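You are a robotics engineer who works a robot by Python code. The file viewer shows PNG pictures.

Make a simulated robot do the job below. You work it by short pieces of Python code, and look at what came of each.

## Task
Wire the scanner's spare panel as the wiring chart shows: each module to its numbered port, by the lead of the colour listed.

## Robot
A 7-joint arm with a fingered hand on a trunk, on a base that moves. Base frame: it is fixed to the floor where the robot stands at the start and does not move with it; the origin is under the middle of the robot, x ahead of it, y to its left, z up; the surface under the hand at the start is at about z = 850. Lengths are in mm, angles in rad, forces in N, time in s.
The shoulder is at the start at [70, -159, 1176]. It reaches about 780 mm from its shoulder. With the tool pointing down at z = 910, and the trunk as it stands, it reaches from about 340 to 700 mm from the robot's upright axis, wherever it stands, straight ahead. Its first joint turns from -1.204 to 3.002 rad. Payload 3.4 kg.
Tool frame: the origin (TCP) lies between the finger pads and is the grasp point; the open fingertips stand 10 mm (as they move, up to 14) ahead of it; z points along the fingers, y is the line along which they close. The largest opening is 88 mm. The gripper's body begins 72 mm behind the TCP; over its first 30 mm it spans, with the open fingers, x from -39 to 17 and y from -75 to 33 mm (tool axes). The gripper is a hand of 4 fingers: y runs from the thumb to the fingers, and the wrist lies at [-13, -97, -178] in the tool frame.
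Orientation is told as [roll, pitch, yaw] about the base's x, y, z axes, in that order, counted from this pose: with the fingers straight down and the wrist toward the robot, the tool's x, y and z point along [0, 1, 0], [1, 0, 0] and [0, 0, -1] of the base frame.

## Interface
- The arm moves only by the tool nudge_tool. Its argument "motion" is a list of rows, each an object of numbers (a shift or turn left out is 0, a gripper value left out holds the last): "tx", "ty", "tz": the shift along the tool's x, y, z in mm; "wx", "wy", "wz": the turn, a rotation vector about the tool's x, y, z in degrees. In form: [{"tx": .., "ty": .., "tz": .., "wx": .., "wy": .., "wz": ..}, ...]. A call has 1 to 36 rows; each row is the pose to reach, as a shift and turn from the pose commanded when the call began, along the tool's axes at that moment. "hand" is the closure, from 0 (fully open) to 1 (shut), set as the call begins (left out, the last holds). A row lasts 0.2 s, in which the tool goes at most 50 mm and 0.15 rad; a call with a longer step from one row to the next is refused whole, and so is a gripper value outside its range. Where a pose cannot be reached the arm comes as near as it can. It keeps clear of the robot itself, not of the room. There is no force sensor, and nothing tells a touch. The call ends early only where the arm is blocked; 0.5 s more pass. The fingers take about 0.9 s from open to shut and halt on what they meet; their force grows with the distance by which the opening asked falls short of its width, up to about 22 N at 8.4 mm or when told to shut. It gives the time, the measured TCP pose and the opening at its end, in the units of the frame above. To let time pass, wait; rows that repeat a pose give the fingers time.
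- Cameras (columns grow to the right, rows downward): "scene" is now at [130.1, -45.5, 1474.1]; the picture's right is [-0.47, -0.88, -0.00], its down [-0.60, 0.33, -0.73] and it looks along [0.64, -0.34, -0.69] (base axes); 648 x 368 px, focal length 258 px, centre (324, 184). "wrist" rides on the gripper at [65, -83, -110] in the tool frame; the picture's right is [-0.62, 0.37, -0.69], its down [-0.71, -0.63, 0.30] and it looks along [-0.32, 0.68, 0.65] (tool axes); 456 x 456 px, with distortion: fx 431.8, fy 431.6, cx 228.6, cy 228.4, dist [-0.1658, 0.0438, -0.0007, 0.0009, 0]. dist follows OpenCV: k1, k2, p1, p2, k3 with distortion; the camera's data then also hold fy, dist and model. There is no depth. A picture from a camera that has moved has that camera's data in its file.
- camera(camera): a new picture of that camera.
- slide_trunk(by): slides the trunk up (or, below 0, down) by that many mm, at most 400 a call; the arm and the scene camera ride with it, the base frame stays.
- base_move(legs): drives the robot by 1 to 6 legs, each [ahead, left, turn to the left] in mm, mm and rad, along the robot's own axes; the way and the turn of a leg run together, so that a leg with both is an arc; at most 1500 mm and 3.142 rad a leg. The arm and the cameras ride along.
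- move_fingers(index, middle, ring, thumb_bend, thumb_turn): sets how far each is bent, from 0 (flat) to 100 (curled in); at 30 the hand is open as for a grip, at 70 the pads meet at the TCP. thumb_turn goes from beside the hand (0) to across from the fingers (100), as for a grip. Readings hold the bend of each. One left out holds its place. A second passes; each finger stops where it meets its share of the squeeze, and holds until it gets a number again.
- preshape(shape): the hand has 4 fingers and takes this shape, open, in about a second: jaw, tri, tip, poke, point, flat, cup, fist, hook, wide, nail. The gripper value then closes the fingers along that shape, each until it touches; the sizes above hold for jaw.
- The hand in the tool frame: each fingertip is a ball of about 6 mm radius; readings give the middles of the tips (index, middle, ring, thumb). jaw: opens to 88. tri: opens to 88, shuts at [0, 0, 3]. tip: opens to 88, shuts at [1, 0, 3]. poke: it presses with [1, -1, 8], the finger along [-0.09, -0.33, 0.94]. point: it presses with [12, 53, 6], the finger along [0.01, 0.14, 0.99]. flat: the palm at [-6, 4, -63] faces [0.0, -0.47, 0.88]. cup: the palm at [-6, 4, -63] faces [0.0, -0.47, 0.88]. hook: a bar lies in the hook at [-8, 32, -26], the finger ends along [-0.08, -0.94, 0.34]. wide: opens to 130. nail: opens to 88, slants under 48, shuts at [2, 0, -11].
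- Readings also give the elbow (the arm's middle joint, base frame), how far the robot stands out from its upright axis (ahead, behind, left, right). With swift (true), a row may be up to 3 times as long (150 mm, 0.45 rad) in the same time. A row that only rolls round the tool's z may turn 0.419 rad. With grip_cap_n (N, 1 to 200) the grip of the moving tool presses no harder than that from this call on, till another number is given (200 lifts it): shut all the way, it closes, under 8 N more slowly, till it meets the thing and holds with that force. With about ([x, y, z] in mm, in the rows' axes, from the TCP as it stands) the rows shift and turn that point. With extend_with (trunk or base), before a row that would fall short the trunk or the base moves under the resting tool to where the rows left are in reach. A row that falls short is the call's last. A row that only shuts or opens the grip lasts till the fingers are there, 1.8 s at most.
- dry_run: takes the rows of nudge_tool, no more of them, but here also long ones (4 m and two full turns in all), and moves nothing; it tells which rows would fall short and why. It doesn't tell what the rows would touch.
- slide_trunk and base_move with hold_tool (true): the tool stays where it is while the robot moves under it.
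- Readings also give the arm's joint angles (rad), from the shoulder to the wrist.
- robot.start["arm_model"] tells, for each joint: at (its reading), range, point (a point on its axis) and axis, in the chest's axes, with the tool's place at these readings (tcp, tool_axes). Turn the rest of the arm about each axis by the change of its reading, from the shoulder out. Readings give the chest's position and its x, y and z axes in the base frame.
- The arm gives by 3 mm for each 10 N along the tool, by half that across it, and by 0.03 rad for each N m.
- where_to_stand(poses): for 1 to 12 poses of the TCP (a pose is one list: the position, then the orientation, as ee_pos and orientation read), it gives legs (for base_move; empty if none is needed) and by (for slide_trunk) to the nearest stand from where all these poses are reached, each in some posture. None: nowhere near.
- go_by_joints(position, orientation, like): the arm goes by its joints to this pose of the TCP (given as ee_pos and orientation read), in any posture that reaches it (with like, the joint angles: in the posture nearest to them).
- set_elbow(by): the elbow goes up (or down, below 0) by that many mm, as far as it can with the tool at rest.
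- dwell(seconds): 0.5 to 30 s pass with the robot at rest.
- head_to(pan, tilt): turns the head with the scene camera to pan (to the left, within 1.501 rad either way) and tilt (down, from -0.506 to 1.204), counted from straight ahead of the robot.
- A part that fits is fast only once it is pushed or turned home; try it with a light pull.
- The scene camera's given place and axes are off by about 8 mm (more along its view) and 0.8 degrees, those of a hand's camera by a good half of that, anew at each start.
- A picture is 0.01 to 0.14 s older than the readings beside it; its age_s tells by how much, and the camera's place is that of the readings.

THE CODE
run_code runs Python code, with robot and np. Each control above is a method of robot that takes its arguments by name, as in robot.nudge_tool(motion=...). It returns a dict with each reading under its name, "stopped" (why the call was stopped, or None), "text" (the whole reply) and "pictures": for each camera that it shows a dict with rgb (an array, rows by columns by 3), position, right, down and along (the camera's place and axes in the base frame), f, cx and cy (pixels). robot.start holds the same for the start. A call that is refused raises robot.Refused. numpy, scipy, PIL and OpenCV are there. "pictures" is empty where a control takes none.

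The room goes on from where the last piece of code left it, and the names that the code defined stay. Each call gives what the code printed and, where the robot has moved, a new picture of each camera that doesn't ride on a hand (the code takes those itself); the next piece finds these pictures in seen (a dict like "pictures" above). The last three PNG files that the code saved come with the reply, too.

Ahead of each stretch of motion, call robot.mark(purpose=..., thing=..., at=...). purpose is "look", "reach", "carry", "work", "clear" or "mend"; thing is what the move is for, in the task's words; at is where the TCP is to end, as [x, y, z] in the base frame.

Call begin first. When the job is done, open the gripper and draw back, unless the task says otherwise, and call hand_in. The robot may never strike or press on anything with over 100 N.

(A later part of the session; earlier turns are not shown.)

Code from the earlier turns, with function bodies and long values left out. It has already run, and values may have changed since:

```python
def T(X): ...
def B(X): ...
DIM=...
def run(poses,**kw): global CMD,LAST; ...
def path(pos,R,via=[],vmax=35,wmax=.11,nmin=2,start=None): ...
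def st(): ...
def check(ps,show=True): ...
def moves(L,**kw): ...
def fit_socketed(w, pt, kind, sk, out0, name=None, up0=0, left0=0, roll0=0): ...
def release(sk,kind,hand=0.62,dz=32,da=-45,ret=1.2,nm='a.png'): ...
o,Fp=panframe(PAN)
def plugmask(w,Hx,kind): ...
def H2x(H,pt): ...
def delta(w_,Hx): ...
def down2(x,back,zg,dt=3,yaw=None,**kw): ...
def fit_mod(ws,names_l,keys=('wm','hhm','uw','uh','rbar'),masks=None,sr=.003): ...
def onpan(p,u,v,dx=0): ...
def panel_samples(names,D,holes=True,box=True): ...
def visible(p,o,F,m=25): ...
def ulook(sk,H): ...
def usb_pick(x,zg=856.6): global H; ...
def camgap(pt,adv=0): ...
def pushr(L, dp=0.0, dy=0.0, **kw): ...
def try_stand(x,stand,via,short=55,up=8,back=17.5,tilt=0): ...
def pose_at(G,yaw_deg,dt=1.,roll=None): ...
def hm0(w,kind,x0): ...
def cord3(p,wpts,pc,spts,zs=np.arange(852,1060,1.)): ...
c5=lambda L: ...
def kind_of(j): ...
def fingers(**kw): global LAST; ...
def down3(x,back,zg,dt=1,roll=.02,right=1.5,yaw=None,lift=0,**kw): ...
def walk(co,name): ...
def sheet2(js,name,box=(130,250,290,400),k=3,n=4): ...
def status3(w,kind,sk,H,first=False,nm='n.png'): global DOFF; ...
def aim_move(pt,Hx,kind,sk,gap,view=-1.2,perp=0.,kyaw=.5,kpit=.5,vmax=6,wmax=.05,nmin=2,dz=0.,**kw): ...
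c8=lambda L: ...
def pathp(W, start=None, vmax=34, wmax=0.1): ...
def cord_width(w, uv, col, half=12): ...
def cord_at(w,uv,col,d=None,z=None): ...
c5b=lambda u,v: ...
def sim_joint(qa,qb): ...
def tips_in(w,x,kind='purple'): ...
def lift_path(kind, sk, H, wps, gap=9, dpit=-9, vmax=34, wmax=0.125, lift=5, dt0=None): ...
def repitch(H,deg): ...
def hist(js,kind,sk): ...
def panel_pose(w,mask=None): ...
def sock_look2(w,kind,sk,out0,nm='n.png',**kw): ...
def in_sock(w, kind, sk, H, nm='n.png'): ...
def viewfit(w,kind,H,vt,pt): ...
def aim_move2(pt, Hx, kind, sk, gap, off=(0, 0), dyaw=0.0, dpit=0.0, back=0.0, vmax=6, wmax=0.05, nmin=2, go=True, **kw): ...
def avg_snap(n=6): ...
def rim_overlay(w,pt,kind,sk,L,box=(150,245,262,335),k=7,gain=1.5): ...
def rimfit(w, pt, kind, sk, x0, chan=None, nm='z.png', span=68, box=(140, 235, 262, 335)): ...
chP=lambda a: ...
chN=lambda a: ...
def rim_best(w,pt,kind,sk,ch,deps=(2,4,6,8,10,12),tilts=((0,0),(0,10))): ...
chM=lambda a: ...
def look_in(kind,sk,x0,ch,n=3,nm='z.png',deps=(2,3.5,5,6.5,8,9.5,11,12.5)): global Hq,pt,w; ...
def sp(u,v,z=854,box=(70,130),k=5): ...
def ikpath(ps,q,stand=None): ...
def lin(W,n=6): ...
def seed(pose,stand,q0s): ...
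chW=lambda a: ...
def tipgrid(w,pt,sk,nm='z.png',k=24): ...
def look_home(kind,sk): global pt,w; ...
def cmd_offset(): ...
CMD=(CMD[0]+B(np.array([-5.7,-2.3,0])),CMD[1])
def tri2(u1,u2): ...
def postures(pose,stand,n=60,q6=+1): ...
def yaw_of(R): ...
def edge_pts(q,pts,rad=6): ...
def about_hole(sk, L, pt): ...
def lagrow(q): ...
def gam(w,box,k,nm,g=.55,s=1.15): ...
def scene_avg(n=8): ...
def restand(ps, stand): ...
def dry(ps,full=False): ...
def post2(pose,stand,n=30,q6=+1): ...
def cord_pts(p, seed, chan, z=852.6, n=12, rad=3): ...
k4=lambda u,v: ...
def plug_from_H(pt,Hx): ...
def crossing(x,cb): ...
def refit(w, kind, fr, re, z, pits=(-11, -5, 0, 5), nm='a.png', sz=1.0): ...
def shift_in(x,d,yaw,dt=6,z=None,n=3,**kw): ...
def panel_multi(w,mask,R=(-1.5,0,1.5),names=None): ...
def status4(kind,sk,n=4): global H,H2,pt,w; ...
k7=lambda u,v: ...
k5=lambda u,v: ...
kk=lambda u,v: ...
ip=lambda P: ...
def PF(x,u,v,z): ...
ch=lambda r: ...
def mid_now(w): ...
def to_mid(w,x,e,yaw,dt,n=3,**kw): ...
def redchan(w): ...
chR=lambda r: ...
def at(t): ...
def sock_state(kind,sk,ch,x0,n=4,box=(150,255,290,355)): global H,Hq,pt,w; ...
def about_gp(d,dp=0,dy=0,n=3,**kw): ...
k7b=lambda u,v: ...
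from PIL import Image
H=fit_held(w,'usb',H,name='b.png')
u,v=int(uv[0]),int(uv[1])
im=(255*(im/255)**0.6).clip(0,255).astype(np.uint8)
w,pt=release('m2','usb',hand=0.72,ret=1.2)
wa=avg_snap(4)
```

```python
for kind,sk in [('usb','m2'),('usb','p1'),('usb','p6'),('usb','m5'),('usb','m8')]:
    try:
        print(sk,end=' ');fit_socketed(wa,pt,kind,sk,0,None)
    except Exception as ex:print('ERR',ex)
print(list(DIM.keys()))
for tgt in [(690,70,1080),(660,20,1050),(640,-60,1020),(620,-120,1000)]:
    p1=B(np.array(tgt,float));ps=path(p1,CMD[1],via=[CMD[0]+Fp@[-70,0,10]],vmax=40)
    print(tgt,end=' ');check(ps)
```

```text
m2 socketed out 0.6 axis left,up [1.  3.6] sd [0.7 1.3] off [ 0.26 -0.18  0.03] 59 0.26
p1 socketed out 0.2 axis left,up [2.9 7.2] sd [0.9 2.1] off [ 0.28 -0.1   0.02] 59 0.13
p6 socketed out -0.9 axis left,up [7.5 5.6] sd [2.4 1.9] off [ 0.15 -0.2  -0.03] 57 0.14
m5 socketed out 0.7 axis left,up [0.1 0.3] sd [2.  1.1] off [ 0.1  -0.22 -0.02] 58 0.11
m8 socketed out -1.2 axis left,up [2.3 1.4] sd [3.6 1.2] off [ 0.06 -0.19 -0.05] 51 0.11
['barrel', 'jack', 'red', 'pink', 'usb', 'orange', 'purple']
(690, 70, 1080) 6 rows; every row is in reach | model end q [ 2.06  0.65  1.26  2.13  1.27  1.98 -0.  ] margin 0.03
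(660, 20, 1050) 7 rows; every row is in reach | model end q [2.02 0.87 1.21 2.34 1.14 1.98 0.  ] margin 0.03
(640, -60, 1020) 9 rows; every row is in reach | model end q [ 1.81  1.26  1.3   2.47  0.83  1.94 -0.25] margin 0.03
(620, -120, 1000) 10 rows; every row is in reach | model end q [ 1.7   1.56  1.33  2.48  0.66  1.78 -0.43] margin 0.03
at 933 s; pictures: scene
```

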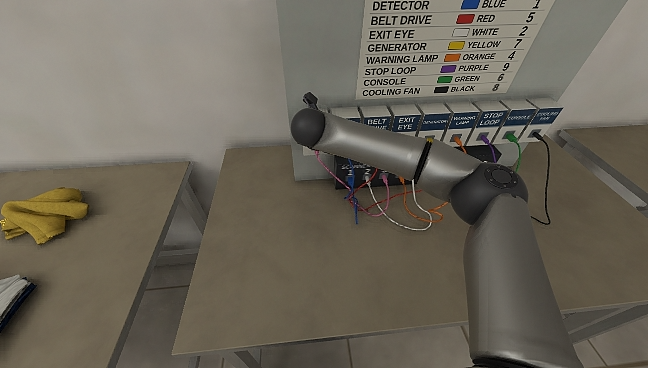

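```python
p1,R1=pose_at((650,-10,1020),25,dt=5)
ps=path(p1,R1,via=[CMD[0]+Fp@[-80,0,12],CMD[0]+Fp@[-160,-25,0]],vmax=36)
print([T(p[0]).round() for p in ps])
if check(ps):
    robot.mark(purpose='clear',thing='wired panel',at=p1.tolist())
    run(ps,hand=0.0);st()
    sa=scene_avg(6)
    print(type(sa))
    rgb=sa['rgb'] if isinstance(sa,dict) else sa
    Image.fromarray(np.asarray(rgb).astype(np.uint8)[0:270,270:590]).resize((1600,1350),Image.LANCZOS).save('a.png')
    wa=avg_snap(4)
    Image.fromarray(wa['rgb']).resize((1368,1368),Image.LANCZOS).save('b.png')
```

```text
[array([ 826.,   71., 1071.]), array([ 799.,   69., 1073.]), array([ 768.,   64., 1073.]), array([ 738.,   56., 1069.]), array([ 709.,   44., 1063.]), array([ 684.,   28., 1052.]), array([ 663.,    9., 1038.]), array([ 652.,   -5., 1027.]), array([ 648.,  -12., 1022.])]
9 rows; would fall short: row 7, 8, 9 (row 7: joint 4 at its end (1 is at the shoulder); short by 4.0 mm and 0.017 rad; the last pose is in reach with the trunk moved by -100.0 mm; with extend_with the robot looks for a place from which the rows are in reach) | model end q [ 1.67  1.46  1.44  2.48  0.67  1.53 -0.58] margin 0.03
at 933 s; pictures: scene
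```

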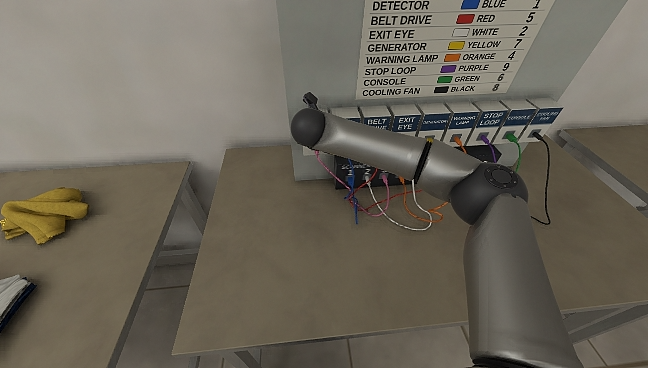

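```python
p1,R1=pose_at((680,50,1030),12,dt=3)
ps=path(p1,R1,via=[CMD[0]+Fp@[-80,0,12]],vmax=36)
print([T(p[0]).round() for p in ps])
if check(ps):
    robot.mark(purpose='clear',thing='wired panel',at=p1.tolist())
    run(ps,hand=0.0);st()
    sa=scene_avg(6)
    print(type(sa))
    rgb=sa['rgb'] if isinstance(sa,dict) else sa
    Image.fromarray(np.asarray(rgb).astype(np.uint8)[0:270,270:590]).resize((1600,1350),Image.LANCZOS).save('a.png')
    wa=avg_snap(4)
    Image.fromarray(wa['rgb']).resize((1368,1368),Image.LANCZOS).save('b.png')
```

```text
[array([ 826.,   72., 1070.]), array([ 798.,   70., 1071.]), array([ 766.,   67., 1067.]), array([ 735.,   62., 1058.]), array([ 705.,   56., 1046.]), array([ 686.,   51., 1037.]), array([ 678.,   49., 1032.])]
7 rows; every row is in reach | model end q [ 1.68  0.95  1.49  2.38  0.85  1.92 -0.24] margin 0.07
t 935.2 cmd [ 678.2   48.8 1032.2] ee-cmd [-2.8 -0.2 -2.1] [0.001 0.    0.   ] gap 83.3 tips [-0.1, 49.7, 2.0] [0.4, -50.2, 1.3] q [ 2.02  0.89  1.14  2.38  0.98  1.76 -0.09]
<class 'dict'>
at 935 s; pictures: scene, a.png, b.png
```

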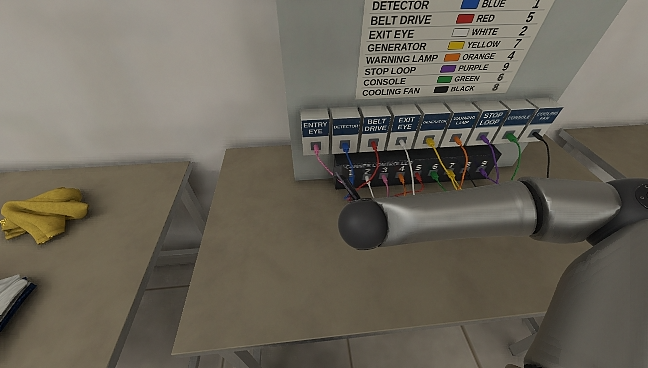

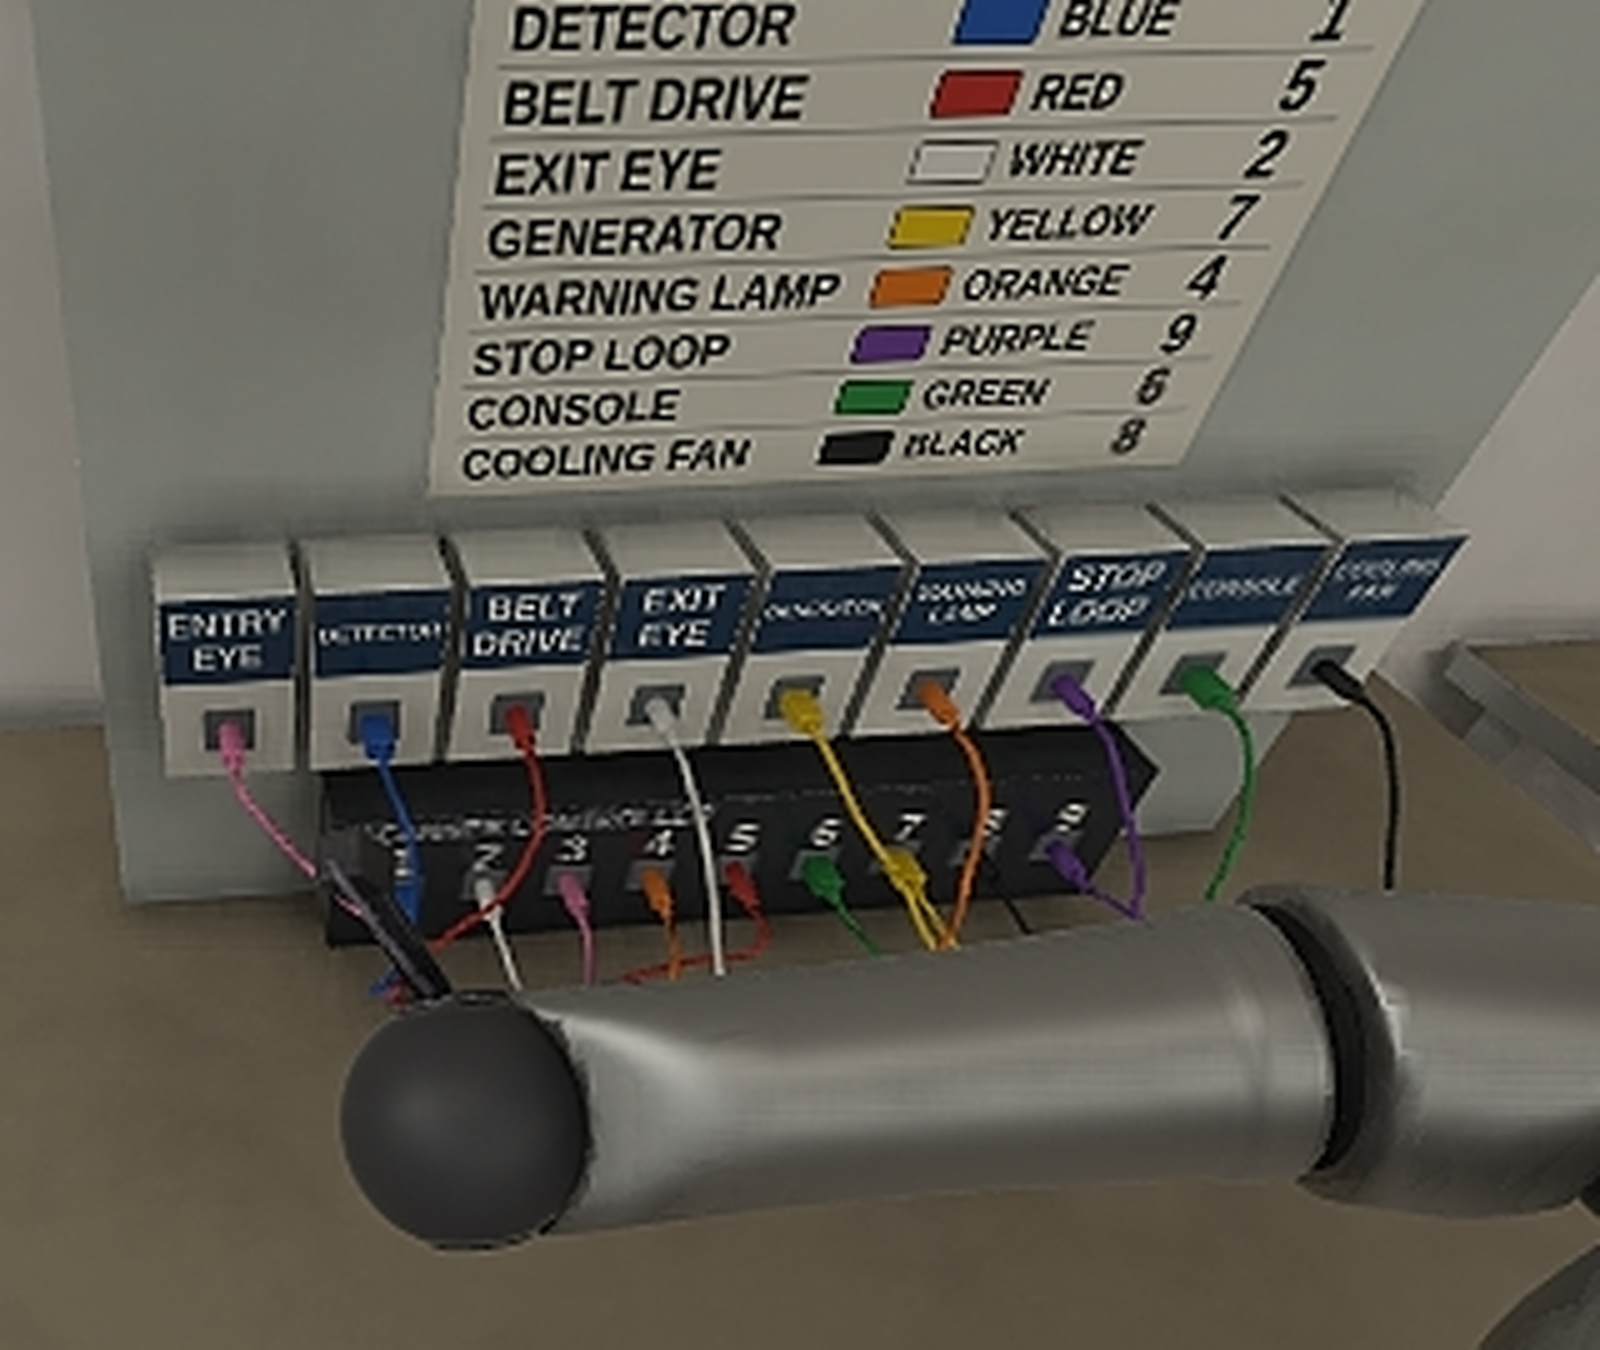

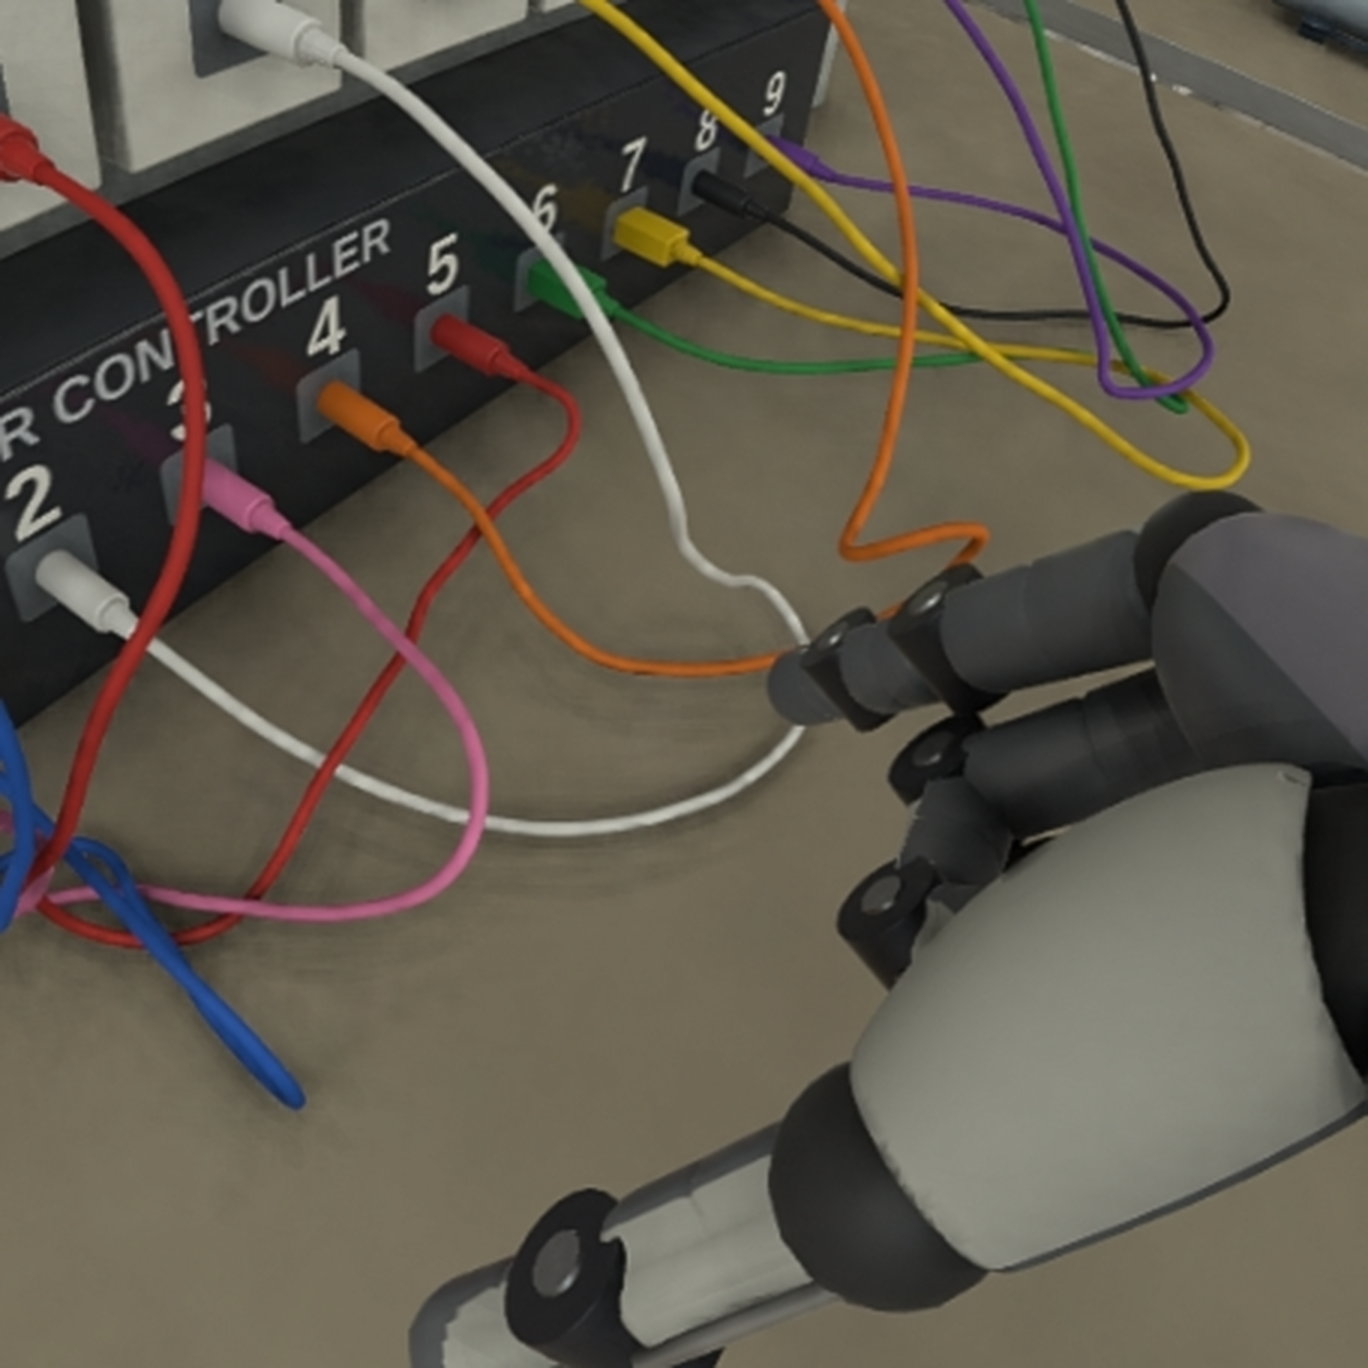

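Request:
hand_in()

```text
Handed in.
```

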